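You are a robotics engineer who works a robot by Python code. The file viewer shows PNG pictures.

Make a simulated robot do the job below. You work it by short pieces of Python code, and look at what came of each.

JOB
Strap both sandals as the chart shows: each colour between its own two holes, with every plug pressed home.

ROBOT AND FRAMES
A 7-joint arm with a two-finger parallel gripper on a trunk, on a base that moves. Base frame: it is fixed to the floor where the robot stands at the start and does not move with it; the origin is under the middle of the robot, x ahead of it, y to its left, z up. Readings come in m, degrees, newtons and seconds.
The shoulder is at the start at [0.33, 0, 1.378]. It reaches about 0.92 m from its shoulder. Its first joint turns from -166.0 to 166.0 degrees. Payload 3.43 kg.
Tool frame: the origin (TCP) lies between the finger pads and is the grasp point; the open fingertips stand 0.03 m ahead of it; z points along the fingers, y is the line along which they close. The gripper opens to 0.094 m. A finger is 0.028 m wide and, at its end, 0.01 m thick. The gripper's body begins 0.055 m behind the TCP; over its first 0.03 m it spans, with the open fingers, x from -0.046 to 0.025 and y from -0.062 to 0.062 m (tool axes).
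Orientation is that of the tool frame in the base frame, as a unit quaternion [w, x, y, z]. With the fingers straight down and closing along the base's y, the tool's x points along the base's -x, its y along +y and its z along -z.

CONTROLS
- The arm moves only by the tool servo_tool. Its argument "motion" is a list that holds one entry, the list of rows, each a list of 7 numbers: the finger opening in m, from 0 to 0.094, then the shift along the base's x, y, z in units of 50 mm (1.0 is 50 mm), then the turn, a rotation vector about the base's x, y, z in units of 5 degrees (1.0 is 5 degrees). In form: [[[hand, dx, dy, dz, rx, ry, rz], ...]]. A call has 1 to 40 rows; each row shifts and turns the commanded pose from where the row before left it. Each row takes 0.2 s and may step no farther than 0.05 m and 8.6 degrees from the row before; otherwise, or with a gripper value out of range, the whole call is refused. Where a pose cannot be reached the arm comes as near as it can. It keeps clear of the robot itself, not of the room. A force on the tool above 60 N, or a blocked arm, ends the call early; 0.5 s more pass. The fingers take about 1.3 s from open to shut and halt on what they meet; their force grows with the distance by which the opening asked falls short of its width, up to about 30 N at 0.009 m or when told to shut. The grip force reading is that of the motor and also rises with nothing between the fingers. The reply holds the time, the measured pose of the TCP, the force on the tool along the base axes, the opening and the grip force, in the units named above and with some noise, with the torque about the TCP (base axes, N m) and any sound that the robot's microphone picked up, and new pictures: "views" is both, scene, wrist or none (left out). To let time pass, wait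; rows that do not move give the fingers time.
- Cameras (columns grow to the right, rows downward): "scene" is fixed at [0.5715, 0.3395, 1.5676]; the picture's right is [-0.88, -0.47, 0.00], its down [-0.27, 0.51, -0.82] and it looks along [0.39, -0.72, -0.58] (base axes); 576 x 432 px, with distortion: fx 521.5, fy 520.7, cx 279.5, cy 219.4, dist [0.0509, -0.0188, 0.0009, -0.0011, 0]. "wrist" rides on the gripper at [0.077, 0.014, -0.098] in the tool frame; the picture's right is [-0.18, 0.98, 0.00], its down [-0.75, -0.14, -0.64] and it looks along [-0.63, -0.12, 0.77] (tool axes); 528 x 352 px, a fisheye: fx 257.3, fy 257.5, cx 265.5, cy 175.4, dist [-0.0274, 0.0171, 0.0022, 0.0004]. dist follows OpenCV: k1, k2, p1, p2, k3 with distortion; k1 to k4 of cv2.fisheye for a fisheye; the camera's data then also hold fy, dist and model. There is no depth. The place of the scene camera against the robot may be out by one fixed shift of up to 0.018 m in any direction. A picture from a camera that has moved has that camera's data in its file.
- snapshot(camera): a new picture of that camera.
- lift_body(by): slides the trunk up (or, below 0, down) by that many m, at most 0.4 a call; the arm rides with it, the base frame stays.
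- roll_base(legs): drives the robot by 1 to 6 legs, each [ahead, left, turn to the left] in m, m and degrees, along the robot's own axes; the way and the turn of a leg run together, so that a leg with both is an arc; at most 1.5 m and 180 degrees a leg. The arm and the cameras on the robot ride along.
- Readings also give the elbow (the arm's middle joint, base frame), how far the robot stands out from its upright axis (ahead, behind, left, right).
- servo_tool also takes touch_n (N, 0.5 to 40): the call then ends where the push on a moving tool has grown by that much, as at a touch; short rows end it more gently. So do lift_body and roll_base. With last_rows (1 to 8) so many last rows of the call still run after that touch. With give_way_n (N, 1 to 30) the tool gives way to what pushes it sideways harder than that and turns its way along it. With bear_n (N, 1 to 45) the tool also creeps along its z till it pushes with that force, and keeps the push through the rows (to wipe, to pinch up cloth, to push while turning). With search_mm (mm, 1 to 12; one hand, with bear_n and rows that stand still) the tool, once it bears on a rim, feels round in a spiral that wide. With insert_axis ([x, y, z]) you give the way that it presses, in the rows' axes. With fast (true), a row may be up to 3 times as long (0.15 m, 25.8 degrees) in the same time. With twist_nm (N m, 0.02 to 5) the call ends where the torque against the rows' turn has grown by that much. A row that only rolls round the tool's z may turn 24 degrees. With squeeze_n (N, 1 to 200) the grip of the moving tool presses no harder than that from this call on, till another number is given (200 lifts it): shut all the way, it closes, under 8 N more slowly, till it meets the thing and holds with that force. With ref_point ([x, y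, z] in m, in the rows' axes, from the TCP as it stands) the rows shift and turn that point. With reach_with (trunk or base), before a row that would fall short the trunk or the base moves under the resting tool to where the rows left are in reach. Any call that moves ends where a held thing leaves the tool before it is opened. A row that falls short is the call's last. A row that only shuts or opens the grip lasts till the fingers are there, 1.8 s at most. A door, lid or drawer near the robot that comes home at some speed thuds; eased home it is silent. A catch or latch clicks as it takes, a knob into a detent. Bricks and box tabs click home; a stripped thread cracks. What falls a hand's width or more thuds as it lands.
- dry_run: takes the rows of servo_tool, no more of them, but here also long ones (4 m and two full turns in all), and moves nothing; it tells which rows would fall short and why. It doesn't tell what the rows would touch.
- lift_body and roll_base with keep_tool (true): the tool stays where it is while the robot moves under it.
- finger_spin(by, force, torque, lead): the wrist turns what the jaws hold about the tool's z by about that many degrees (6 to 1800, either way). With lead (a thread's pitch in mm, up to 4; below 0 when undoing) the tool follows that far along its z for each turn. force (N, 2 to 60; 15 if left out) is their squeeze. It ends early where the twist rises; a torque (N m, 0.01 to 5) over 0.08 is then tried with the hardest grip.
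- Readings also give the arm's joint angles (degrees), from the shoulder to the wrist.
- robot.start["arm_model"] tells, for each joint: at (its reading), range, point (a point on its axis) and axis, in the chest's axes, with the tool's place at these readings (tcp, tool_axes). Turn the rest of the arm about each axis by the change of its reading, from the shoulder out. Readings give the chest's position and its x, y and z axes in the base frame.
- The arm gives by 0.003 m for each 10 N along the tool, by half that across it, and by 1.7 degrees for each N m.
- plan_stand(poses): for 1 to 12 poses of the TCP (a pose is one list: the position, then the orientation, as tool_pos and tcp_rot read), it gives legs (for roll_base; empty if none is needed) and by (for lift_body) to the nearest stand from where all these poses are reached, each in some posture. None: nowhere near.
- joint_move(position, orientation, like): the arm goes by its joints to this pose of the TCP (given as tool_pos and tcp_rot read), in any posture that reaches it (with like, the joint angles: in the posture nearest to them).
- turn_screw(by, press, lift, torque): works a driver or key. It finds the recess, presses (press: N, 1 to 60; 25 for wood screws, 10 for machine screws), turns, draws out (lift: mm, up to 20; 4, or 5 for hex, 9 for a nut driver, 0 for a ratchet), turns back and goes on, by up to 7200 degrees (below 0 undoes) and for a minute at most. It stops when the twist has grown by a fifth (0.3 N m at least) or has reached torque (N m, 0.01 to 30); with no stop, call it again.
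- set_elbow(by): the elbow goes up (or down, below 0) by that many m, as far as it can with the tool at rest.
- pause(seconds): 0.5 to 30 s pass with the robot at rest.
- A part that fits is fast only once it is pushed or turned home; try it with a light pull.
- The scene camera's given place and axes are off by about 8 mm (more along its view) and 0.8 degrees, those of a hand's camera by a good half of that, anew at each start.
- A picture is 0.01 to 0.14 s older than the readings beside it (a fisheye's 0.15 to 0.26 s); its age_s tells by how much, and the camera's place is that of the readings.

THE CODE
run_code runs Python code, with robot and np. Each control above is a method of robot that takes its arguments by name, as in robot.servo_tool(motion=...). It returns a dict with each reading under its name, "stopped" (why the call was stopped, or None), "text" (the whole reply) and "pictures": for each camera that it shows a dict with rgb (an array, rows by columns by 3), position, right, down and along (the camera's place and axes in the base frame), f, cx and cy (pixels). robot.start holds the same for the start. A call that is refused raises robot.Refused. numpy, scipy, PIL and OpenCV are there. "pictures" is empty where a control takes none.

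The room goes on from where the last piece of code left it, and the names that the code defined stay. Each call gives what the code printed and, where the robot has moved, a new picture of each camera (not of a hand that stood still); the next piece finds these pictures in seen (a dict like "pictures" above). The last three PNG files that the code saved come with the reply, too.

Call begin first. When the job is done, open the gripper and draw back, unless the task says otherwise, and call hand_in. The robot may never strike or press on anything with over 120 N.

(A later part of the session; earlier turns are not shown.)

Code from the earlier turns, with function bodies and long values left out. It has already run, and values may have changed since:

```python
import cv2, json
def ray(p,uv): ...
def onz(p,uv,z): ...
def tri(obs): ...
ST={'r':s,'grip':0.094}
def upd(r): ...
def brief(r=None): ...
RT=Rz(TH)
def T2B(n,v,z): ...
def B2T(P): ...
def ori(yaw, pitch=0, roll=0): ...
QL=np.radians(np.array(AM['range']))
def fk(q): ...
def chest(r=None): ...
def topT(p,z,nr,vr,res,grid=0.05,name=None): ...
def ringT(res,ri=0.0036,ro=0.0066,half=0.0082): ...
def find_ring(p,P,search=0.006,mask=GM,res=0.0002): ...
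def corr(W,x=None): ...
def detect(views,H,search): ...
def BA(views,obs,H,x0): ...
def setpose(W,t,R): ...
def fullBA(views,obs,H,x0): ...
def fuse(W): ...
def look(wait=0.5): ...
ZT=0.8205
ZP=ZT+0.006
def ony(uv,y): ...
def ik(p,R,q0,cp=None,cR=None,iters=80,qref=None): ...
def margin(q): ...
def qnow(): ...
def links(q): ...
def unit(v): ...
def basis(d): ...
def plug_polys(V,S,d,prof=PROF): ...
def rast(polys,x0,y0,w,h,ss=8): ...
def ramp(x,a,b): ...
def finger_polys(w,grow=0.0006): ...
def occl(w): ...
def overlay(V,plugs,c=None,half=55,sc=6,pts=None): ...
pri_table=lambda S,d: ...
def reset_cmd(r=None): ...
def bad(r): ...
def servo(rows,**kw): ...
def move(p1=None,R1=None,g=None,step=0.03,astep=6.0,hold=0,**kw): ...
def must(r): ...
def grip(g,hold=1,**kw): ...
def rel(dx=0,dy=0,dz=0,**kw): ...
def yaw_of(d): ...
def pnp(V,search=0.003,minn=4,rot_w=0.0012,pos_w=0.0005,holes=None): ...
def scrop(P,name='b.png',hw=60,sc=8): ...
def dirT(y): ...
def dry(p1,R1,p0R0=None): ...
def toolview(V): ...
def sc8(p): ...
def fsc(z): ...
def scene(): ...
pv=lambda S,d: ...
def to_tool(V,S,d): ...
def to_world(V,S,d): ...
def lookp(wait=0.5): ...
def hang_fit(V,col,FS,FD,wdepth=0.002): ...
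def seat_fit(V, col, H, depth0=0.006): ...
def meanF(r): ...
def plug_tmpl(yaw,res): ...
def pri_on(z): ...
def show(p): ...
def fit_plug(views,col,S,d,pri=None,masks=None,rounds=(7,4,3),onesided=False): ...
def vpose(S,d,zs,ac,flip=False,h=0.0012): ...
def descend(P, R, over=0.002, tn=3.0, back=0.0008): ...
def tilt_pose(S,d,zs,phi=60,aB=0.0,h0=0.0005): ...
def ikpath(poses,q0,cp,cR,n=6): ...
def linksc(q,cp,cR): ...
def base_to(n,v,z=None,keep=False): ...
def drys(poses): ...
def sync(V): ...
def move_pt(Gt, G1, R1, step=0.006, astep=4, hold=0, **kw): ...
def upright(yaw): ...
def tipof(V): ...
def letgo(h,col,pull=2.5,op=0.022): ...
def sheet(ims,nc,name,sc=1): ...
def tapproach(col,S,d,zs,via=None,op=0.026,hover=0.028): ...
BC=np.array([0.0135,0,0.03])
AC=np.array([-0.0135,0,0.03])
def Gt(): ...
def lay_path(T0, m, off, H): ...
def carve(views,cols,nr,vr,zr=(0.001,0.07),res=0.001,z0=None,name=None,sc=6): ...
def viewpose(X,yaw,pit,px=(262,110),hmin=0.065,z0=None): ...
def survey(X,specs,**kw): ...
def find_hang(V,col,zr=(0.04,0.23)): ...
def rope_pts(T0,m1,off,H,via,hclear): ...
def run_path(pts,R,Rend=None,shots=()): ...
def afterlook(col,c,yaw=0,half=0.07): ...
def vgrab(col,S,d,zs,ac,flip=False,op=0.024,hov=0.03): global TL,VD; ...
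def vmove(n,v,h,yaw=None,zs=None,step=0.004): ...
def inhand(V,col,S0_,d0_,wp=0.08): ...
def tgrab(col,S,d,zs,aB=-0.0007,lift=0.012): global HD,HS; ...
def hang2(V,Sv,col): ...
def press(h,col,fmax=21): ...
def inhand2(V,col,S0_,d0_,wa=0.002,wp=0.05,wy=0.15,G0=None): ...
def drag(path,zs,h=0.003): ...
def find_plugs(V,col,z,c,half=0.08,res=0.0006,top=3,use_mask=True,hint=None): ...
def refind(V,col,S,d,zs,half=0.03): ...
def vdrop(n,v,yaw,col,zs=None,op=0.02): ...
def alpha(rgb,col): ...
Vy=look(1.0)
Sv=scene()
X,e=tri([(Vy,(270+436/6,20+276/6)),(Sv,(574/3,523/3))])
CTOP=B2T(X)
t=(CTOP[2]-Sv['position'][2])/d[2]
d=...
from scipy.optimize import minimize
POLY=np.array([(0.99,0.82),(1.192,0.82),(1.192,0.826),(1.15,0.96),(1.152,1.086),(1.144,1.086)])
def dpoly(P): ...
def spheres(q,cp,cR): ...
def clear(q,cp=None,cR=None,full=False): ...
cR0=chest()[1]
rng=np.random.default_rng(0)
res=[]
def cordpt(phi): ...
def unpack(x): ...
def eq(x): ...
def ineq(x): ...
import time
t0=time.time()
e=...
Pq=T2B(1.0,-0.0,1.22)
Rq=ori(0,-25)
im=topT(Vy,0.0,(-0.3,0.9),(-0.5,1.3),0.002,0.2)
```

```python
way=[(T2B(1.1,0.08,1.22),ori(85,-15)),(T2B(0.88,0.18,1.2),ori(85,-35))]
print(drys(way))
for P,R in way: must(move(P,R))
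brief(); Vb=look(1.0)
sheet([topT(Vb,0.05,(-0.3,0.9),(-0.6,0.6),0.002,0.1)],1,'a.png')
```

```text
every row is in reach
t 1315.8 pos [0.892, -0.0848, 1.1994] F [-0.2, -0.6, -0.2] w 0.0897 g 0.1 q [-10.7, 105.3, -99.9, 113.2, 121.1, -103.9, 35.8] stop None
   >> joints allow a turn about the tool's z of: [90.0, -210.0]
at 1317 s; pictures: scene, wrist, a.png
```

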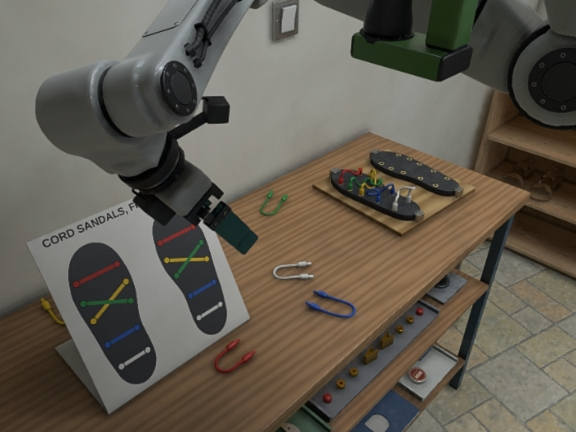

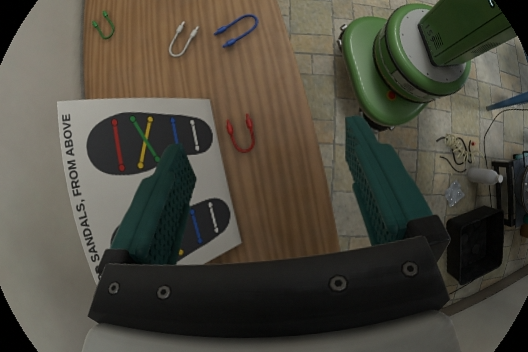

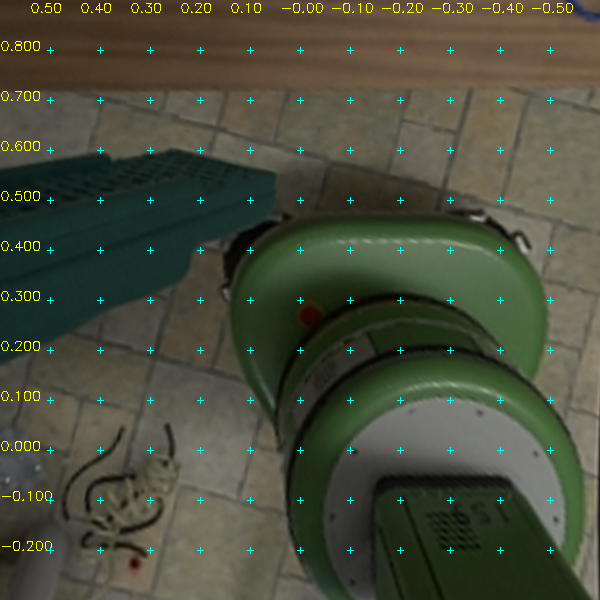

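```python
def ineq(x):
    q,cp,P,R=unpack(x); y=B2T(R[:,1]); nrm=np.array([np.cos(x[10]*np.pi/2),np.sin(x[10]*np.pi/2)])
    return np.r_[(clear(q,cp,cR0,True)-x[11])*10,0.08-abs(y[2]),abs(y[:2]@nrm)-np.cos(np.radians(15)),-R[2,2]-np.cos(np.radians(60))]
t0=time.time(); res=[]
for k in range(60):
    cpT=np.array([0.79,rng.uniform(-0.25,0.0),rng.uniform(1.2,1.35)]); R=ori(-90,-rng.uniform(30,55)) if k%3 else ori(90,rng.uniform(10,30))
    q,e=ik(T2B(1.235,0.25,0.853),R,np.radians([15,70,-100,50,100,-50,60])+rng.normal(0,1.0,7),T2B(*cpT),cR0,iters=40)
    if e>0.03: continue
    b=[(l+0.17,h-0.17) for l,h in QL]+[(0.55,0.80),(-0.4,0.0),(1.18,1.40),(-1,1),(-0.1,0.2)]
    o=minimize(lambda x:-x[11]*10,np.r_[q,cpT,0,0],method='SLSQP',bounds=b,constraints=[{'type':'eq','fun':eq},{'type':'ineq','fun':ineq}],options={'maxiter':60})
    if np.abs(eq(o.x)).max()<0.02 and ineq(o.x).min()>-0.02: res.append(o.x)
    if time.time()-t0>50: break
last=None
for x in sorted(res,key=lambda x:-x[11])[:30]:
    if last is not None and np.abs(x[:7]-last[:7]).max()<0.1: continue
    last=x
    q,cp,P,R=unpack(x); print(round(x[11],3),np.degrees(q).round(0),x[7:10].round(2),'phi',round(x[10]*90),'z',B2T(R[:,2]).round(2),'x',B2T(R[:,0]).round(2),'elb',linksc(q,cp,cR0)[0].round(2),clear(q,cp,cR0))
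```

```text
0.023 [   2.   80. -137.   71.  136.  -30.   89.] [0.77 0.   1.4 ] phi 38 z [-0.2   0.39 -0.9 ] x [-0.57  0.7   0.43] elb [1.13 0.01 1.31] chart 0.023 body, wall 0.023 j6
0.023 [   0.   79. -137.   63.  143.  -34.   83.] [0.75 0.   1.4 ] phi 38 z [-0.2   0.39 -0.9 ] x [-0.56  0.71  0.43] elb [1.11 0.02 1.3 ] chart 0.023 body, wall 0.023 body
0.023 [   6.  113. -137.  103.  151.  -26.   96.] [ 0.8  -0.    1.18] phi 38 z [-0.2   0.4  -0.89] x [-0.55  0.71  0.44] elb [ 1.15 -0.01  1.3 ] chart 0.023 body, wall 0.023 j6
0.022 [   2.   80. -137.   71.  135.  -30.  101.] [0.77 0.   1.4 ] phi 42 z [-0.2   0.38 -0.9 ] x [-0.41  0.8   0.43] elb [1.13 0.01 1.31] chart 0.022 body, wall 0.022 j6
0.022 [   7.   99. -137.   95.  138.  -25.  100.] [ 0.79 -0.    1.27] phi 39 z [-0.2   0.42 -0.89] x [-0.53  0.71  0.46] elb [ 1.16 -0.02  1.3 ] chart 0.022 body, wall 0.022 j6
0.02 [  13.   84. -130.   89.  126.  -26.  -60.] [ 0.8  -0.02  1.34] phi 30 z [-0.22  0.53 -0.82] x [ 0.18 -0.8  -0.57] elb [ 1.16 -0.07  1.27] chart 0.020 body, wall 0.020 j6
0.02 [   3.   91. -135.   86.  148.  -23.  -69.] [ 0.8  -0.06  1.31] phi 30 z [-0.22  0.53 -0.82] x [ 0.18 -0.8  -0.57] elb [ 1.17 -0.05  1.29] chart 0.020 body, wall 0.020 j6
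0.02 [  11.  102. -133.   95.  152.  -27.  -72.] [ 0.78 -0.01  1.23] phi 30 z [-0.22  0.53 -0.82] x [ 0.18 -0.8  -0.57] elb [ 1.15 -0.05  1.28] chart 0.020 body, wall 0.020 j6
0.02 [  -0.   93. -135.   82.  154.  -26.  -72.] [ 0.79 -0.08  1.29] phi 30 z [-0.22  0.53 -0.82] x [ 0.18 -0.8  -0.57] elb [ 1.16 -0.05  1.28] chart 0.020 body, wall 0.020 j6
0.02 [   4.   84. -133.   76.  145.  -28.  -73.] [ 0.78 -0.05  1.34] phi 30 z [-0.22  0.53 -0.82] x [ 0.18 -0.8  -0.57] elb [ 1.14 -0.05  1.28] chart 0.020 body, wall 0.020 j6
0.019 [   7.   70. -137.   60.  -17.   31. -103.] [ 0.8  -0.08  1.38] phi 32 z [-0.22  0.59 -0.78] x [-0.2   0.76  0.62] elb [ 1.14 -0.1   1.23] chart 0.019 fore, wall 0.019 fore
0.019 [  15.   72. -137.   67.  -22.   32. -104.] [ 0.8  -0.04  1.36] phi 32 z [-0.22  0.59 -0.78] x [-0.2   0.75  0.63] elb [ 1.14 -0.1   1.23] chart 0.019 body, wall 0.019 fore
0.019 [   2.   81. -137.   76.  119.  -31.  -76.] [ 0.79 -0.    1.4 ] phi 55 z [-0.19  0.28 -0.94] x [ 0.61 -0.71 -0.34] elb [1.15 0.01 1.31] chart 0.019 body, wall 0.019 cam
0.019 [   5.   90. -137.   86.  123.  -30.  -74.] [ 0.78 -0.    1.33] phi 55 z [-0.2   0.3  -0.93] x [ 0.62 -0.7  -0.36] elb [ 1.16 -0.01  1.31] chart 0.019 body, wall 0.019 j6
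-0.037 [ 136.  -56. -102.   36.  -39.  -62.  -76.] [ 0.65 -0.    1.4 ] phi -3 z [ 0.13  0.34 -0.93] x [-0.28 -0.89 -0.36] elb [0.9  0.19 1.2 ] chart -0.037 fore, wall 0.062 body
-0.052 [ 18.  32. -72.  97.  54. -68. 149.] [ 0.78 -0.11  1.28] phi 0 z [-0.    0.68 -0.73] x [0.   0.73 0.68] elb [ 0.99 -0.14  0.97] chart -0.052 fore, wall 0.055 body
-0.052 [  19.   62. -107.   96.   63.  -57.   -6.] [ 0.79 -0.06  1.32] phi 0 z [-0.01  0.36 -0.93] x [ 0.   -0.93 -0.36] elb [ 1.1  -0.13  1.13] chart -0.052 fore, wall 0.054 body
-0.052 [ 137.  -21. -137.   83. -154.   96.  103.] [ 0.77 -0.04  1.29] phi 0 z [ 0.    0.64 -0.77] x [-0.13 -0.76 -0.64] elb [0.9  0.05 0.96] chart -0.052 fore, wall 0.052 body
-0.052 [  7.  29. -60.  92.  45. -77. 147.] [ 0.78 -0.11  1.3 ] phi 0 z [-0.    0.57 -0.82] x [-0.    0.82  0.57] elb [ 0.98 -0.1   0.98] chart -0.052 fore, wall 0.055 body
-0.052 [-29.  27. -18.  78.  33. -76. 136.] [ 0.78 -0.18  1.32] phi 0 z [-0.   0.6 -0.8] x [-0.   0.8  0.6] elb [ 0.95 -0.07  1.  ] chart -0.052 fore, wall 0.055 body
-0.052 [ -6.  68. -93.  82.  69. -65.  -1.] [ 0.79 -0.21  1.24] phi 0 z [-0.01  0.33 -0.94] x [ 0.01 -0.94 -0.33] elb [ 1.13 -0.14  1.1 ] chart -0.052 fore, wall 0.054 body
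-0.052 [ 10.  24. -52.  99.  51. -76. 140.] [ 0.78 -0.11  1.25] phi 0 z [-0.    0.75 -0.66] x [0.   0.66 0.75] elb [ 0.96 -0.11  0.92] chart -0.052 fore, wall 0.055 body
-0.052 [-19.  22. -24.  85.  35. -81. 135.] [ 0.78 -0.13  1.32] phi 0 z [-0.    0.58 -0.82] x [-0.    0.82  0.58] elb [ 0.94 -0.06  0.99] chart -0.052 fore, wall 0.055 body
at 1317 s; pictures: none, as the robot has not moved
```

```python
def onv(V,uv,v):
    d=B2T(ray(V,uv)[0]); o=B2T(V['position']); return o+d*(v-o[1])/d[1]
def onzT(V,uv,z):
    d=B2T(ray(V,uv)[0]); o=B2T(V['position']); return o+d*(z-o[2])/d[2]
a=onzT(Vy,(270+163/6,20+402/6),ZT+0.003); print('rib foot',a,'rib edge',onv(Vy,(270+455/6,20+495/6),a[1]))
POLY=np.array([(0.99,0.82),(1.192,0.82),(1.192,0.826),(1.12,0.98),(1.152,1.086),(1.144,1.086)])
print(AC,BC)
def eq(x):
    q,cp,P,R=unpack(x); tip=B2T(P+R@[0.014,0,0.03]); c=cordpt(x[10]*90)
    return np.r_[tip[:2]-c,tip[2]-ZT-0.0005,0.1*R[2,1]]*10
def ineq(x):
    q,cp,P,R=unpack(x); y=B2T(R[:,1]); nrm=np.array([np.cos(x[10]*np.pi/2),np.sin(x[10]*np.pi/2)])
    return np.r_[(clear(q,cp,cR0,True)-x[11])*10,abs(y[:2]@nrm)-np.cos(np.radians(22)),-R[2,2]-np.cos(np.radians(40)),-R[2,0]]
res=[]
for zc in (1.21,1.25,1.3):
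  for q0 in ([11,102,-133,95,152,-27,-72],[13,84,-130,89,126,-26,-60]):
    b=[(l+0.2,h-0.2) for l,h in QL]+[(0.55,0.79),(-0.4,0.0),(zc-0.001,zc),(-1,1),(-0.1,0.2)]
    o=minimize(lambda x:-x[11]*10,np.r_[np.radians(q0),0.78,-0.01,zc,0.33,0],method='SLSQP',bounds=b,constraints=[{'type':'eq','fun':eq},{'type':'ineq','fun':ineq}],options={'maxiter':100})
    x=o.x; res.append(x); q,cp,P,R=unpack(x)
    print(round(x[11],3),np.abs(eq(x)).max().round(4),np.degrees(q).round(0),x[7:10].round(2),'phi',round(x[10]*90),'z',B2T(R[:,2]).round(2),'x',B2T(R[:,0]).round(2),'elb',linksc(q,cp,cR0)[0].round(2),clear(q,cp,cR0))
```

```text
rib foot [1.178  0.0819 0.8235] rib edge [1.1283 0.0819 0.9907]
[-0.0135  0.      0.03  ] [0.0135 0.     0.03  ]
0.024 0.0 [  13.  104. -132.   99.  153.  -25.  -78.] [ 0.79 -0.    1.21] phi 42 z [-0.2   0.56 -0.8 ] x [ 0.28 -0.75 -0.6 ] elb [ 1.15 -0.06  1.27] chart 0.024 fore, wall 0.024 j6
0.024 0.0 [  13.  104. -132.   99.  153.  -25.  -78.] [ 0.79 -0.    1.21] phi 42 z [-0.2   0.56 -0.8 ] x [ 0.28 -0.75 -0.6 ] elb [ 1.15 -0.06  1.27] chart 0.024 fore, wall 0.024 j6
0.026 0.0 [  10.  100. -135.   95.  153.  -23.  -79.] [0.79 0.   1.25] phi 42 z [-0.2   0.54 -0.82] x [ 0.28 -0.77 -0.58] elb [ 1.16 -0.04  1.29] chart 0.026 fore, wall 0.026 j6
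0.026 0.0 [  10.  100. -135.   95.  153.  -23.  -79.] [ 0.79 -0.    1.25] phi 42 z [-0.2   0.54 -0.82] x [ 0.28 -0.77 -0.58] elb [ 1.16 -0.04  1.29] chart 0.026 fore, wall 0.026 j6
0.026 0.0 [   9.   92. -136.   88.  150.  -24.  -81.] [0.78 0.   1.3 ] phi 42 z [-0.2   0.54 -0.82] x [ 0.28 -0.77 -0.57] elb [ 1.15 -0.03  1.29] chart 0.026 fore, wall 0.026 j6
0.026 0.0 [  10.   93. -136.   90.  147.  -22.  -79.] [0.79 0.   1.3 ] phi 42 z [-0.2   0.54 -0.82] x [ 0.28 -0.77 -0.57] elb [ 1.16 -0.04  1.29] chart 0.026 body, wall 0.026 j6
at 1317 s; pictures: none, as the robot has not moved
```

```python
grip(0.012); Vb=look(0.6)
sheet([topT(Vb,0.0,(-0.3,0.9),(-0.6,0.8),0.002,0.1)],1,'a.png')
```

```text
at 1319 s; pictures: scene, wrist, a.png
```

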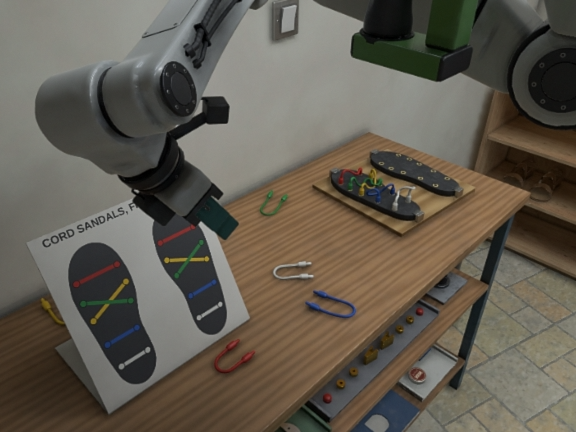

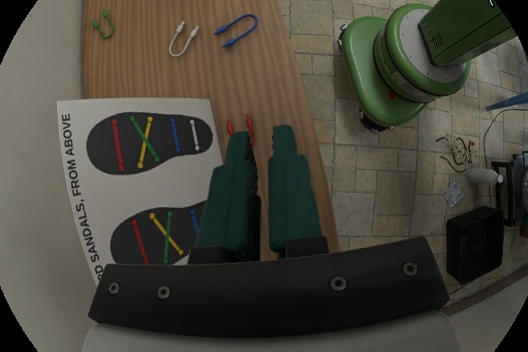

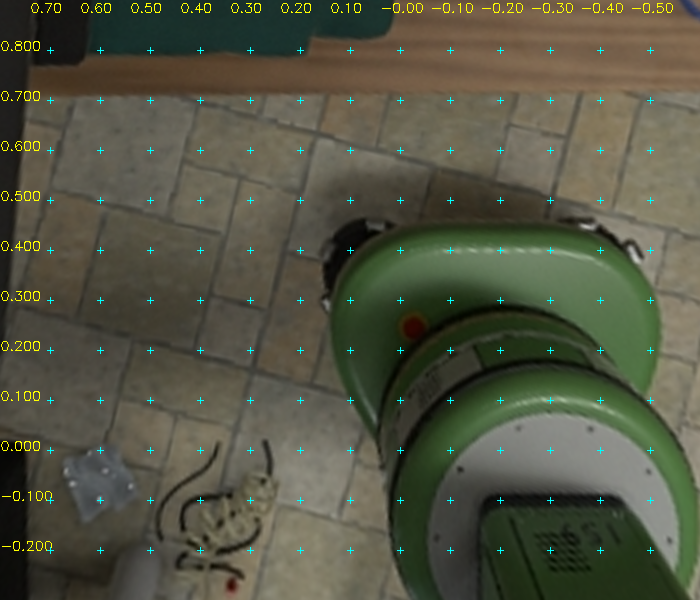

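```python
xg=res[2]; qg,cpg,Pg,Rg=unpack(xg)
must(move(T2B(1.0,0.08,1.2),ori(90,0),g=0.022)); brief()
base_to(0.785,-0.005,keep=False)
r=upd(robot.lift_body(by=float(ST['r']['trunk travel left (down, up)'][1])-0.003)); reset_cmd(); print(B2T(chest()[0]),r['stopped'])
print(B2T(ST['cmd'][0]),clear(qnow()))
Pa=Pg+[0,0,0.33]
print(drys([(Pa,Rg)]))
qq,w=ikpath([ST['cmd'],(Pa,Rg)],qnow(),*chest()); print(np.degrees(qq[-1]).round(0),w,clear(qq[-1]))
```

```text
t 1320.7 pos [0.9795, -0.2125, 1.2008] F [-0.1, 0.1, 0.4] w 0.022 g 0.1 q [27.2, 100.0, -90.7, 128.9, 97.5, -83.3, 11.0] stop None
   >> joints allow a turn about the tool's z of: [160.0, -180.0]
chest [ 0.7877 -0.0065  1.3763]
[ 0.7867 -0.0069  1.4106] None
[1.1654 0.1986 1.2359] chart 0.202 body, wall 0.118 body
every row is in reach
[ 32.  75. -84. 112.  97. -71. -33.] (np.float64(18.001267907599544), np.float64(2.244655680738448e-16)) chart 0.139 body, wall 0.026 j6
at 1324 s; pictures: scene, wrist
```

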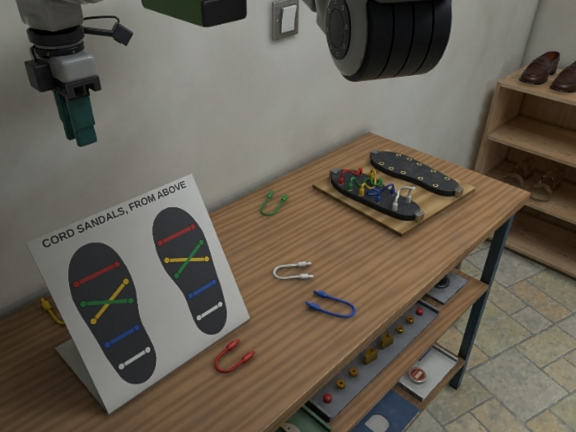

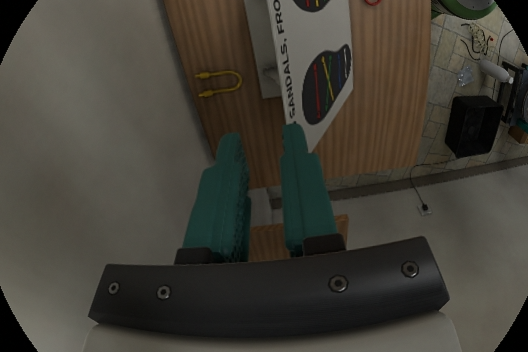

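```python
Pa=Pg+[0,0,0.29]+T2B(-0.015,0,0)
must(move(Pa,Rg,step=0.012,astep=4,touch_n=6)); brief(); print(clear(qnow()),links(qnow()).round(3).tolist())
r=upd(robot.set_elbow(by=0.25)); reset_cmd(); brief(); print(clear(qnow()),links(qnow()).round(3).tolist())
print(r['text'][-400:])
Vy2=look(0.8)
sheet([topT(Vy2,ZT+0.003,(1.16,1.38),(0.15,0.37),0.0004,0.02)],1,'a.png')
```

```text
t 1329.0 pos [1.2387, -0.1206, 1.1444] F [0.0, 1.3, 0.3] w 0.022 g 0.1 q [33.2, 75.7, -91.8, 113.7, 94.8, -63.9, -33.5] stop None
   >> joints allow a turn about the tool's z of: [250.0, -130.0]
chart 0.097 body, wall 0.042 j6 [[1.107, -0.173, 1.318], [1.2, 0.145, 1.332], [1.26, 0.135, 1.312]]
t 1331.2 pos [1.2382, -0.1204, 1.1446] F [-0.1, 0.1, 0.0] w 0.022 g 0.1 q [12.8, 117.2, -129.8, 105.9, 161.8, -26.2, -76.7] stop None
chart 0.098 body, wall 0.042 j6 [[1.126, -0.056, 1.56], [1.229, 0.178, 1.349], [1.26, 0.135, 1.313]]
, 0.01]
gripper_width: 0.022
grip_force: 0.1
joint angles: [12.8, 117.2, -129.8, 105.9, 161.8, -26.2, -76.7]
elbow: [1.0595, -0.38, 1.5599]
trunk travel left (down, up): [-0.607, 0.003]
robot x, y, heading: [0.4324, -0.1422, -17.1]
stands out: [0.857, 0.45, 0.324, 0.32]
chest position: [0.7509, -0.2378, 1.4117]
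chest axes: [[0.9555, -0.2949, -0.0002], [0.2949, 0.9555, 0.0], [0.0002, -0.0001, 1.0]]
at 1332 s; pictures: scene, wrist, a.png
```

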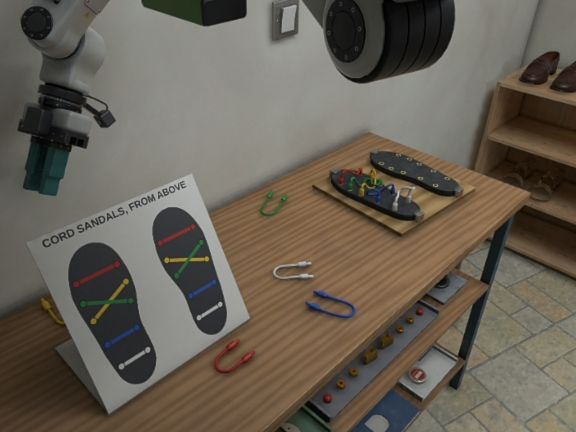

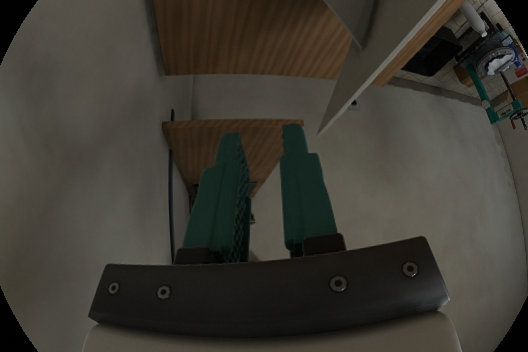

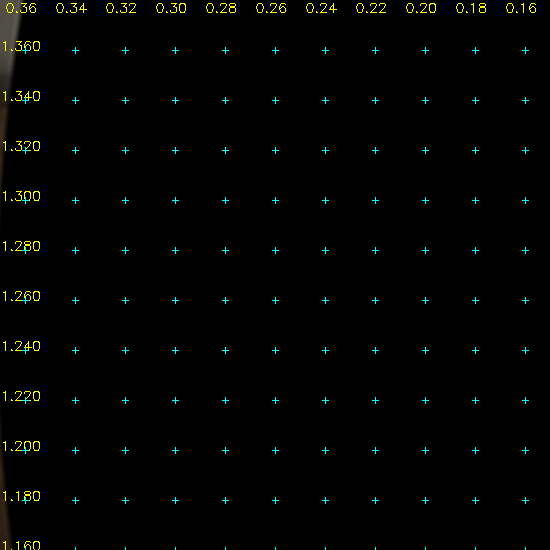

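```python
cA=T2B(0.6199,-0.123,1.3769); cB=chest()[0]
SA=dict(Sv); SA['position']=Sv['position']-cA; SB=dict(Sv); SB['position']=Sv['position']-cB
for nm,a,b in [('bracket',(437,80),(203,27)),('bracket2',(470,70),(245,16)),('drum bottom',(552,128),(372,83))]:
    X,e=tri([(SA,a),(SB,b)]); print(nm,B2T(X),e)
q=qnow(); cp,cR=chest()
for dz in np.arange(0,0.3,0.04): print(round(dz,2),clear(q,cp-[0,0,dz],cR),'|',clear(q,cp-[0,0,dz]+T2B(0.015,0,0),cR))
```

```text
bracket [0.0465 0.218  0.0237] [0.0013, 0.0013]
bracket2 [0.0383 0.1766 0.026 ] [0.0002, 0.0002]
drum bottom [ 0.0005  0.0192 -0.0672] [0.0014, 0.0014]
0.0 chart 0.097 body, wall 0.042 j6 | chart 0.103 body, wall 0.027 j6
0.04 chart 0.061 body, wall 0.042 j6 | chart 0.069 body, wall 0.027 j6
0.08 chart 0.030 body, wall 0.042 j6 | chart 0.043 body, wall 0.027 j6
0.12 chart 0.012 body, wall 0.042 j6 | chart 0.025 body, wall 0.027 j6
0.16 chart 0.014 body, wall 0.042 j6 | chart 0.028 body, wall 0.027 j6
0.2 chart 0.025 body, wall 0.042 j6 | chart 0.040 body, wall 0.027 j6
0.24 chart 0.028 fore, wall 0.042 j6 | chart 0.041 fore, wall 0.027 j6
0.28 chart 0.010 fore, wall 0.042 j6 | chart 0.023 fore, wall 0.027 j6
at 1332 s; pictures: none, as the robot has not moved
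```

```python
must(move(Pg+[0,0,0.23],Rg,step=0.005,touch_n=3)); brief(); print(clear(qnow()),links(qnow()).round(3).tolist())
q=qnow(); cp,cR=chest()
cl=[clear(q,cp-[0,0,dz],cR,True).min() for dz in np.arange(0,0.231,0.01)]; print(np.round(cl,3))
if min(cl[:18])>0.017:
    r=upd(robot.lift_body(by=-0.16,touch_n=3)); reset_cmd(); brief(); print(clear(qnow()),B2T(ST['cmd'][0]-Pg))
Vy2=look(0.8)
sheet([topT(Vy2,ZT+0.003,(1.16,1.38),(0.15,0.37),0.0004,0.02)],1,'a.png')
```

```text
t 1335.3 pos [1.2544, -0.1252, 1.0825] F [0.3, 0.1, -0.2] w 0.022 g 0.1 q [17.5, 103.2, -124.5, 103.3, 135.3, -28.1, -60.9] stop None
   >> joints allow a turn about the tool's z of: [250.0, -130.0]
chart 0.053 body, wall 0.026 j6 [[1.145, -0.087, 1.472], [1.231, 0.17, 1.282], [1.276, 0.137, 1.249]]
[0.026 0.026 0.026 0.026 0.026 0.026 0.025 0.024 0.025 0.026 0.026 0.026 0.026 0.026 0.026 0.026 0.026 0.026 0.026 0.022 0.019 0.014 0.011 0.006]
t 1345.7 pos [1.2545, -0.1259, 0.9232] F [-0.1, 0.4, 0.7] w 0.022 g 0.0 q [17.7, 102.4, -124.5, 103.2, 134.1, -28.0, -60.4] stop None
chart 0.034 fore, wall 0.026 j6 [ 0.0011 -0.0001  0.0696]
at 1347 s; pictures: scene, wrist, a.png
```

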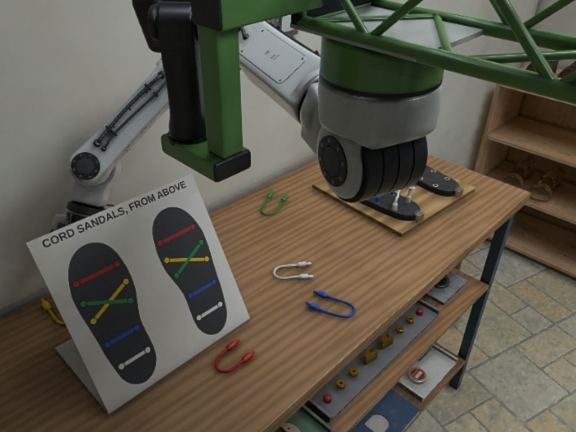

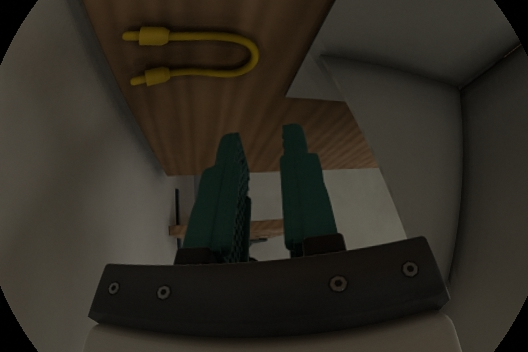

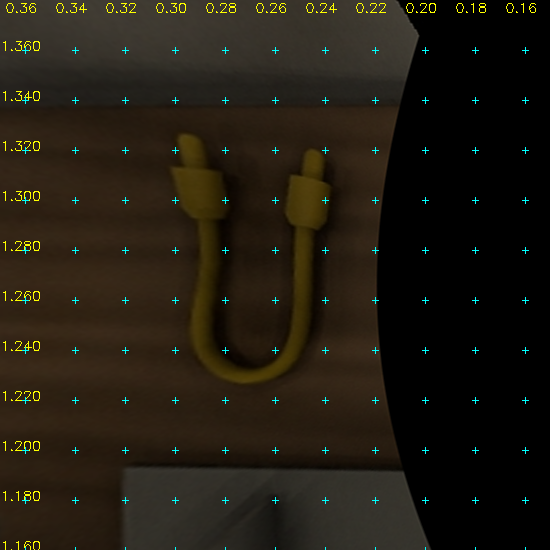

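```python
Pg2=T2B(1.2335,0.2585,ZT+0.0005)-Rg@BC; print(B2T(Pg2-Pg))
must(move(Pg2+[0,0,0.06],Rg,step=0.004,touch_n=3))
r=upd(robot.set_elbow(by=0.06)); reset_cmd(); brief(); print(clear(qnow()),links(qnow()).round(3).tolist())
q=qnow(); cp,cR=chest()
cl=[clear(q,cp-[0,0,dz],cR) for dz in np.arange(0,0.061,0.02)]; print(cl)
if clear(q,cp-[0,0,0.06],cR,True).min()>0.015:
    r=upd(robot.lift_body(by=-0.045,touch_n=3)); reset_cmd(); brief(); print(clear(qnow()),B2T(ST['cmd'][0]-Pg2))
Vy2=look(0.8)
sheet([topT(Vy2,ZT+0.003,(1.16,1.38),(0.15,0.37),0.0004,0.02),overlay(Vy2,[],c=(262,130),half=90,sc=3,pts=[Pg2+Rg@BC+[0,0,0.0025]])],2,'a.png')
```

```text
[ 0.0003  0.0062 -0.0003]
t 1348.8 pos [1.255, -0.1195, 0.911] F [0.0, 0.4, 0.3] w 0.022 g 0.1 q [7.7, 108.0, -135.6, 96.5, 163.1, -25.8, -83.0] stop None
   >> out of reach, approached as far as the arm can: row 1
chart 0.050 body, wall 0.025 j6 [[1.148, -0.031, 1.342], [1.252, 0.189, 1.117], [1.277, 0.142, 1.08]]
['chart 0.050 body, wall 0.025 j6', 'chart 0.043 fore, wall 0.025 j6', 'chart 0.035 fore, wall 0.025 j6', 'chart 0.027 body, wall 0.025 j6']
t 1352.1 pos [1.256, -0.118, 0.8665] F [0.4, 0.4, 0.1] w 0.022 g 0.0 q [7.5, 108.0, -135.9, 96.2, 163.7, -25.9, -83.6] stop None
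chart 0.034 body, wall 0.024 j6 [-0.      0.0017  0.0132]
at 1353 s; pictures: scene, wrist, a.png
```

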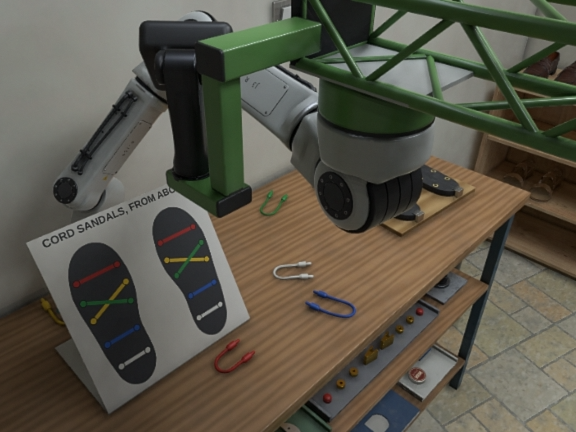

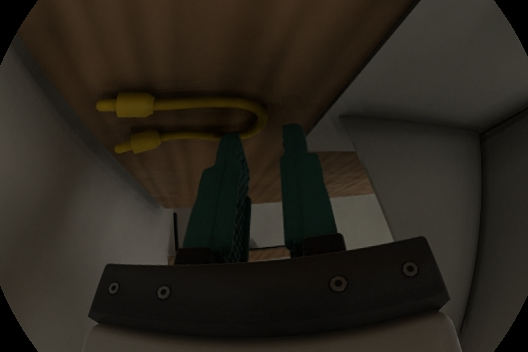

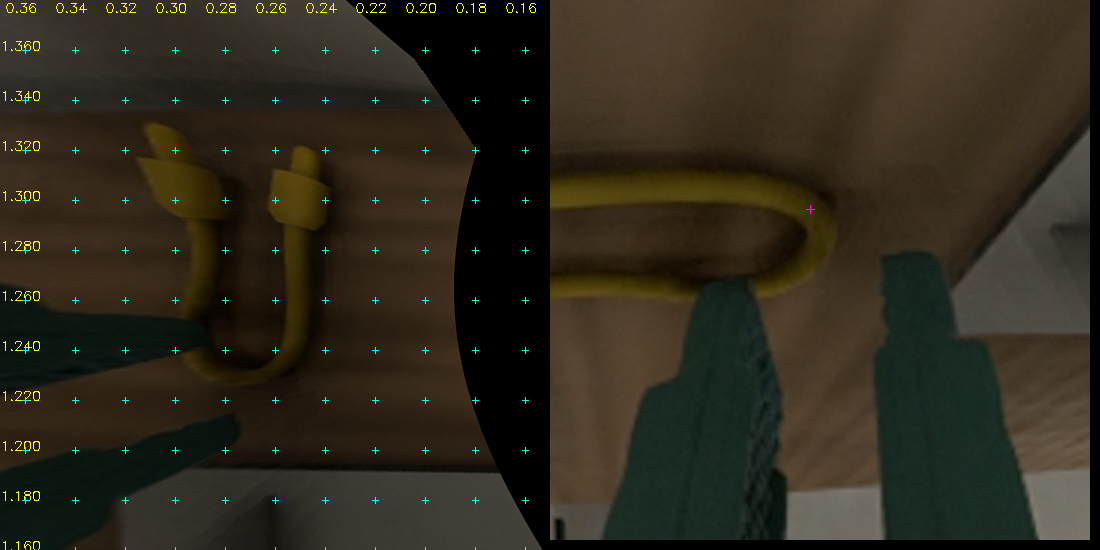

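```python
r=move(Pg2+T2B(0,0.002,0)-[0,0,0.003],Rg,step=0.001,touch_n=2.5); brief(); print(clear(qnow()),B2T(ST['cmd'][0]-Pg2))
if r['stopped']: rel(dz=0.0005)
V1=look(0.5)
r=grip(0.0); print('w',r['gripper_width'],r['grip_force'],r['wrist_force'])
V2=look(0.5)
r=upd(robot.lift_body(by=0.03,touch_n=4)); reset_cmd(); brief()
sheet([overlay(V1,[],c=(240,130),half=90,sc=3),overlay(V2,[],c=(240,130),half=90,sc=3)],2,'a.png')
```

```text
t 1356.7 pos [1.2567, -0.12, 0.8526] F [-0.9, 0.6, 1.7] w 0.0219 g 0.1 q [15.4, 100.8, -126.8, 101.0, 135.4, -26.4, -62.2] stop stopped in row 16: the force on the tool changed by as much as was asked; the commanded pose now lies on the row's line, as far along as the tool got
   >> joints allow a turn about the tool's z of: [250.0, -130.0] | stopped in row 16: the force on the tool changed by as much as was asked; the commanded pose now lies on the row's line, as far along as the tool got
chart 0.011 fore, wall 0.025 j6 [ 0.0012  0.     -0.0007]
w 0.0042 30.1 [0.2, -0.4, 0.0]
t 1361.5 pos [1.2543, -0.1193, 0.8833] F [0.2, 0.0, -0.4] w 0.0042 g 29.7 q [16.0, 100.0, -126.1, 101.1, 133.3, -26.8, -60.8] stop None
at 1362 s; pictures: scene, wrist, a.png
```

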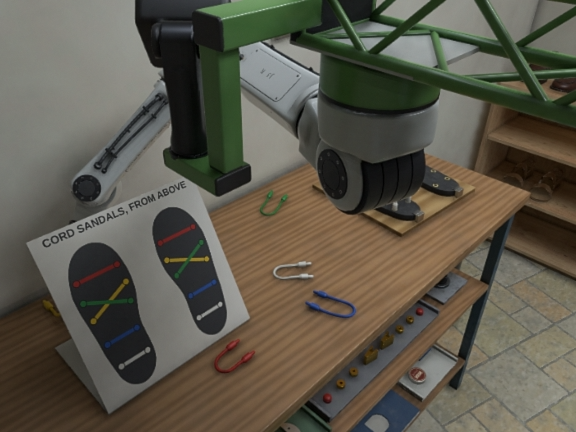

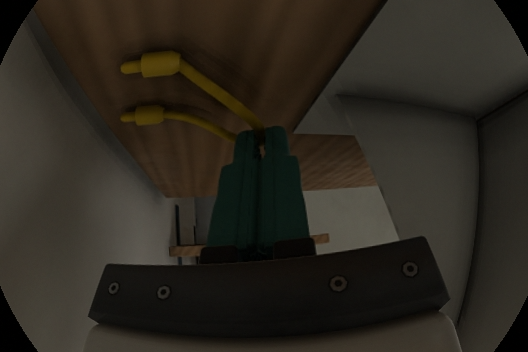

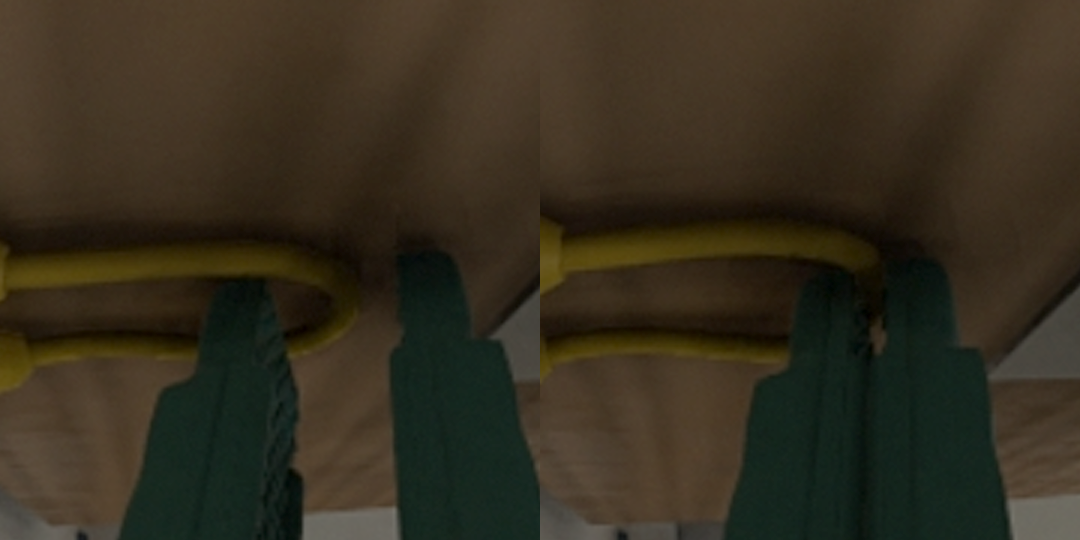

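```python
q=qnow(); cp,cR=chest()
cl=[clear(q,cp+[0,0,dz],cR,True).min() for dz in np.arange(0,0.18,0.01)]; print(np.round(cl,3), ST['r']['trunk travel left (down, up)'])
r=upd(robot.lift_body(by=0.17,touch_n=4)); reset_cmd(); brief(); print(clear(qnow()),B2T(ST['cmd'][0]))
P0=ST['cmd'][0]
way=[(T2B(1.235,0.22,1.11),Rg),(T2B(1.22,-0.05,1.11),ori(105,10)),(T2B(1.15,-0.16,1.05),ori(90,0))]
print(drys(way))
qq,w=ikpath([ST['cmd']]+way,qnow(),*chest())
for q in qq: print(np.degrees(q).round(0),clear(q),links(q).round(2).tolist())
```

```text
[0.021 0.024 0.025 0.025 0.025 0.025 0.025 0.025 0.025 0.025 0.025 0.025 0.025 0.024 0.025 0.025 0.025 0.025] [-0.43, 0.18]
t 1375.2 pos [1.255, -0.1199, 1.0536] F [-0.7, 0.1, -0.5] w 0.0042 g 29.9 q [16.0, 100.0, -126.1, 101.2, 133.2, -26.7, -60.7] stop None
chart 0.038 body, wall 0.025 j6 [1.2352 0.2523 1.0536]
every row is in reach
[ 36.  70. -91. 111.  93. -68. -39.] chart 0.073 body, wall 0.027 j6 [[1.09, -0.18, 1.28], [1.22, 0.12, 1.3], [1.28, 0.11, 1.28]]
[  64.   83. -100.  124.   86.  -78.  -45.] chart 0.098 body, wall 0.059 body [[0.98, -0.32, 1.35], [1.17, -0.05, 1.32], [1.23, -0.08, 1.31]]
[  81.   81. -113.  130.   68.  -79.  -36.] chart 0.118 box, wall 0.133 body [[0.88, -0.36, 1.33], [1.1, -0.12, 1.25], [1.15, -0.16, 1.25]]
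at 1375 s; pictures: scene, wrist
```

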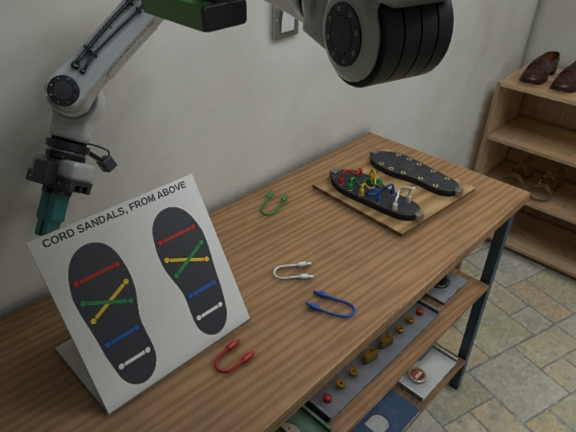

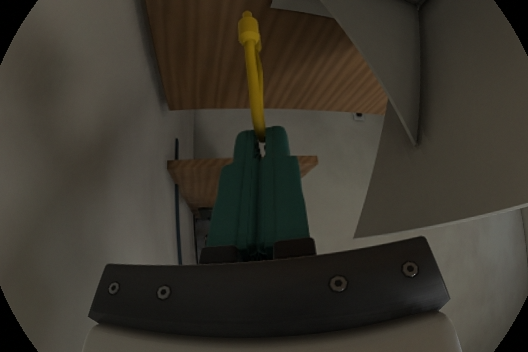

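```python
way=[(T2B(1.23,0.24,1.12),Rg),(T2B(1.215,-0.06,1.12),ori(100,25)),(T2B(1.17,-0.10,1.06),ori(90,35))]
print(drys(way))
for P,R in way:
    must(move(P,R,step=0.008,astep=3,touch_n=4)); print(clear(qnow()))
base_to(0.66,-0.12,keep=True)
robot.pause(seconds=1.5)
V=look(); Sv=scene(); brief()
G=V['tool']+V['toolR']@BC
scrop(G-[0,0,0.05],'a.png',50,8)
```

```text
every row is in reach
chart 0.078 body, wall 0.031 j6
chart 0.122 body, wall 0.062 body
chart 0.124 body, wall 0.114 body
chest [ 0.6618 -0.1158  1.4062]
t 1402.4 pos [1.0919, -0.4325, 1.0586] F [-0.2, 0.6, -0.4] w 0.0042 g 29.9 q [48.3, 94.5, -118.1, 101.5, 123.5, -38.1, -60.9] stop None
   >> mean force: [0.09, 0.04, -0.17]
at 1403 s; pictures: scene, wrist, a.png
```

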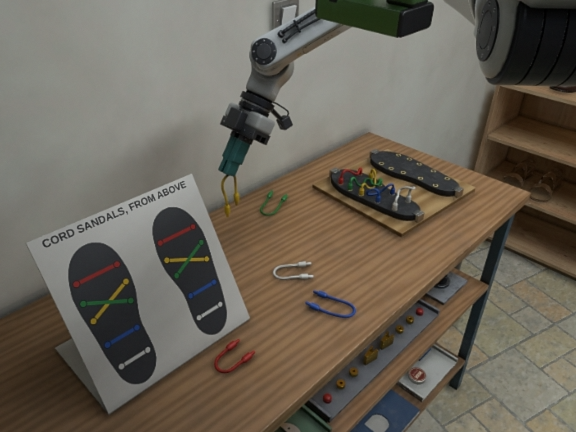

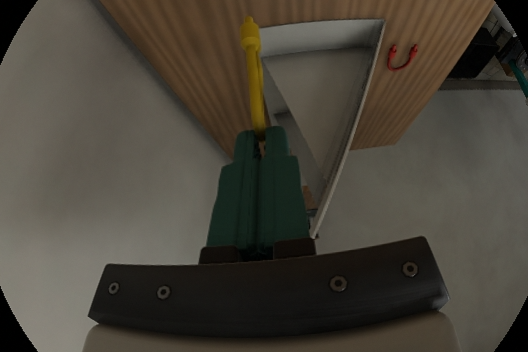

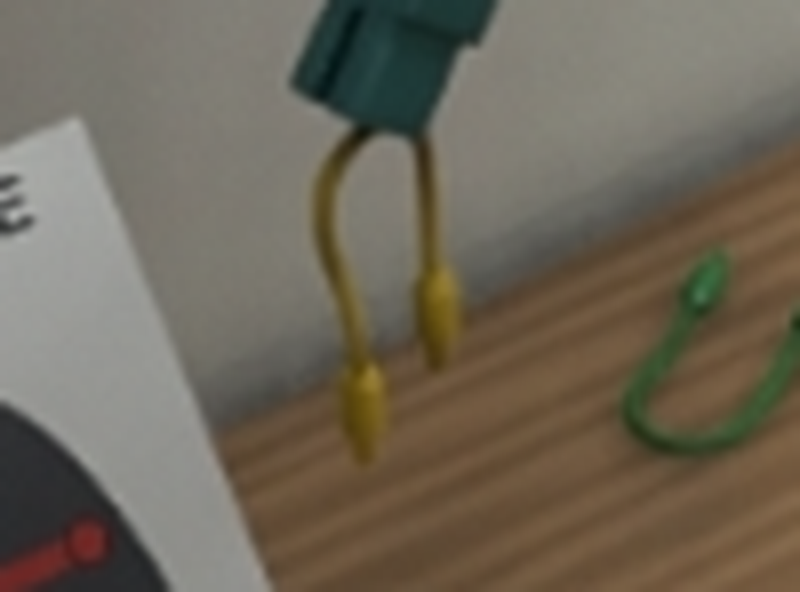

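```python
R=ori(90,35)
pts=[(1.23,-0.07,0.12),(1.228,-0.07,0.098),(1.218,-0.078,0.088),(1.205,-0.09,0.074),(1.19,-0.095,0.06),(1.17,-0.098,0.035),(1.15,-0.10,0.012),(1.142,-0.10,0.003)]
print(drys([(T2B(n,v,ZT+h)-R@BC,R) for n,v,h in pts]))
for n,v,h in pts: must(move_pt(BC,T2B(n,v,ZT+h),R,step=0.005,touch_n=4))
print(clear(qnow()))
grip(0.016); must(rel(dz=0.05,step=0.008))
must(move(T2B(1.12,-0.10,0.99),ori(40,-20),g=0.07)); V=look(0.8)
sheet([topT(V,ZP,(0.95,1.33),(-0.36,0.02),0.0005,0.05)],1,'a.png')
```

```text
every row is in reach
chart 0.117 box, wall 0.141 body
at 1425 s; pictures: scene, wrist, a.png
```

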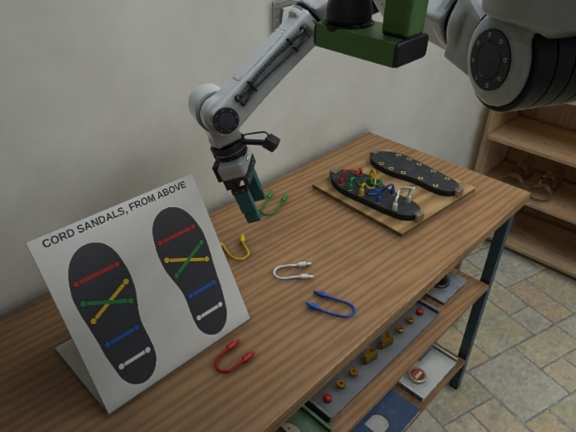

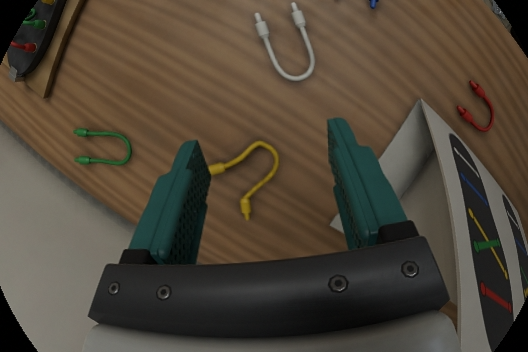

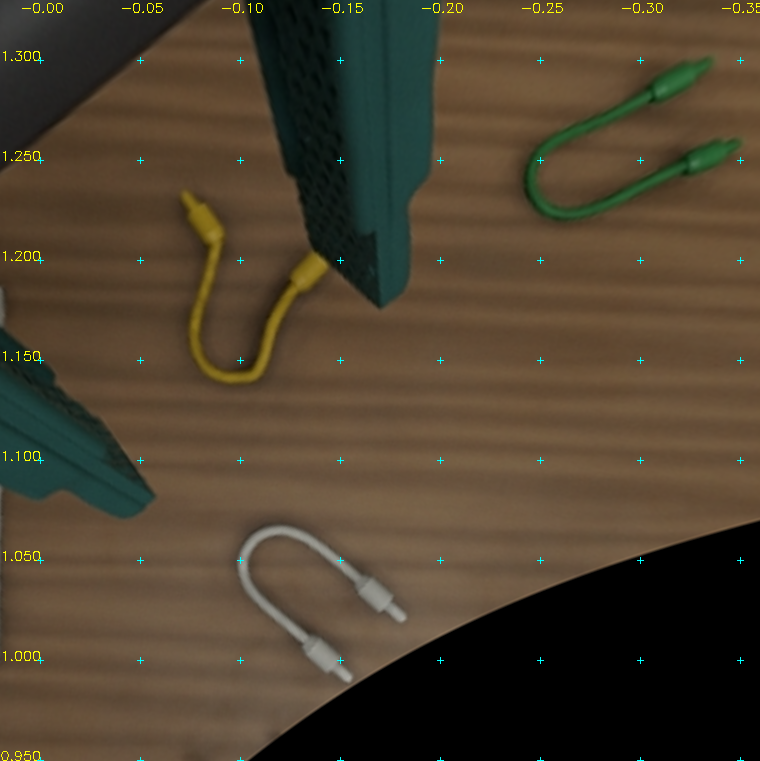

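```python
c=T2B(0.945,0.09,ZP)
P,R=viewpose(c,90,-5,px=(262,100),hmin=0.07,z0=ZT)
way=[(T2B(0.98,-0.04,1.0),ori(70,-5)),(P,R)]
print(B2T(P),drys(way))
qq,w=ikpath([ST['cmd']]+way,qnow(),*chest())
for q in qq: print(np.degrees(q).round(0),clear(q),links(q).round(2).tolist())
```

```text
[0.9429 0.1004 0.9216] every row is in reach
[  45.   80. -121.  138.   62.  -82.   28.] chart 0.072 body, wall 0.293 body [[0.94, -0.35, 1.3], [0.92, -0.03, 1.21], [0.99, -0.02, 1.2]]
[  21.   68. -124.  124.   54.  -82.   24.] chart 0.064 body, wall 0.286 upper [[0.99, -0.21, 1.22], [0.88, 0.09, 1.13], [0.94, 0.12, 1.13]]
at 1425 s; pictures: scene, wrist
```

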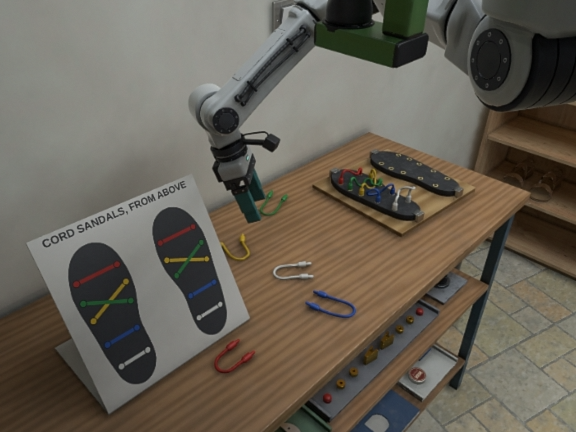

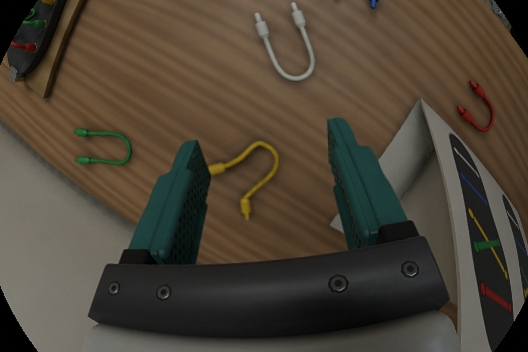

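```python
base_to(0.58,-0.16,keep=True)
for P_,R_ in way: must(move(P_,R_,g=0.06,step=0.015))
print(clear(qnow()))
V=lookp(0.8); L=[]
for q in find_plugs(V,'red',ZP,c,half=0.06,top=2):
    f=fit_plug([V],'red',q[0],q[1],pri_on(ZP),rounds=(4,3)); print(round(q[2],2),show(f)); L.append(f)
L.sort(key=lambda f:B2T(f[0])[0]); p=L[0]
P,R=vpose(p[0],p[1],ZT,0.003,True); q,e=ik(P,R,qnow()); print(clear(q),np.degrees(q).round(0))
sheet([overlay(V,[f[:2] for f in L],half=90,sc=3)],1,'a.png')
```

```text
chest [ 0.5795 -0.1602  1.3725]
chart 0.063 body, wall 0.324 upper
0.88 ([0.9691, 0.0868, 0.8265], -87.9, 0.0, [0.95])
0.88 ([0.9289, 0.0853, 0.8265], -87.8, 0.1, [0.95])
chart 0.042 body, wall 0.354 body [  21.   54. -116.  103.   48.  -78.    2.]
at 1433 s; pictures: scene, wrist, a.png
```

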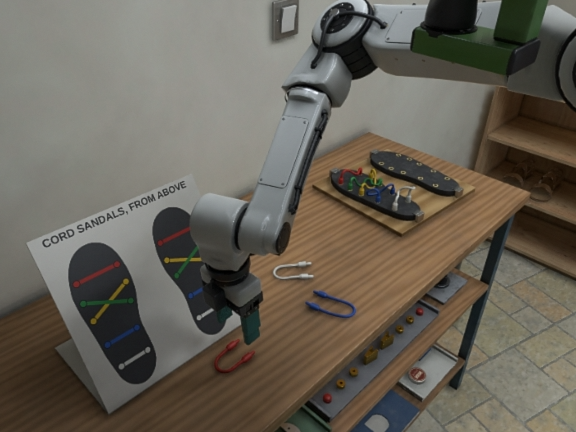

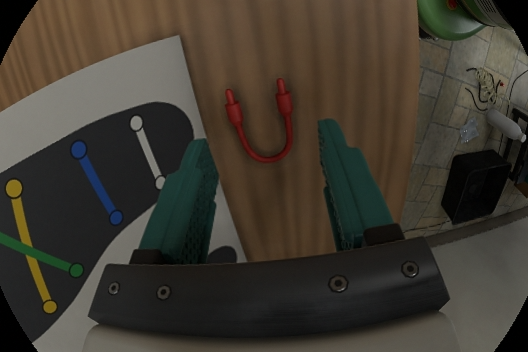

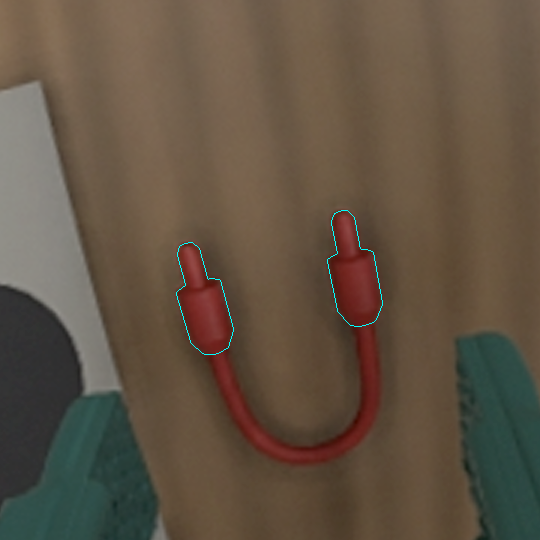

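```python
ims=vgrab('red',p[0],p[1],ZT,0.003,flip=True,op=0.026)
vmove(0.92,0.10,0.02,-88,ZT); vmove(0.91,0.10,0.08,-88,ZT,step=0.008); vmove(0.90,0.04,0.145,-100,ZT,step=0.008)
print(clear(qnow()))
base_to(0.54,-0.30,keep=True)
vmove(0.89,-0.12,0.145,-150,ZT,step=0.01); vmove(0.88,-0.25,0.145,160,ZT,step=0.01); vmove(0.872,-0.33,0.14,98,ZT,step=0.01)
robot.pause(seconds=1.0); brief()
scrop(ST['cmd'][0]-[0,0,0.08],'b.png',50,8)
sheet(ims,2,'a.png')
```

```text
above ([0.9289, 0.0857, 0.8264], -88.1, 0.2, [0.96])
width 0.0105 touch None
chart 0.138 body, wall 0.345 upper
chest [ 0.5403 -0.2996  1.389 ]
t 1470.1 pos [0.739, -0.5569, 0.992] F [0.3, 0.5, 0.6] w 0.0105 g 29.6 q [70.1, 67.6, -119.5, 137.1, 53.4, -88.3, 155.8] stop None
   >> joints allow a turn about the tool's z of: [40.0, -350.0]
at 1471 s; pictures: scene, wrist, b.png, a.png
```

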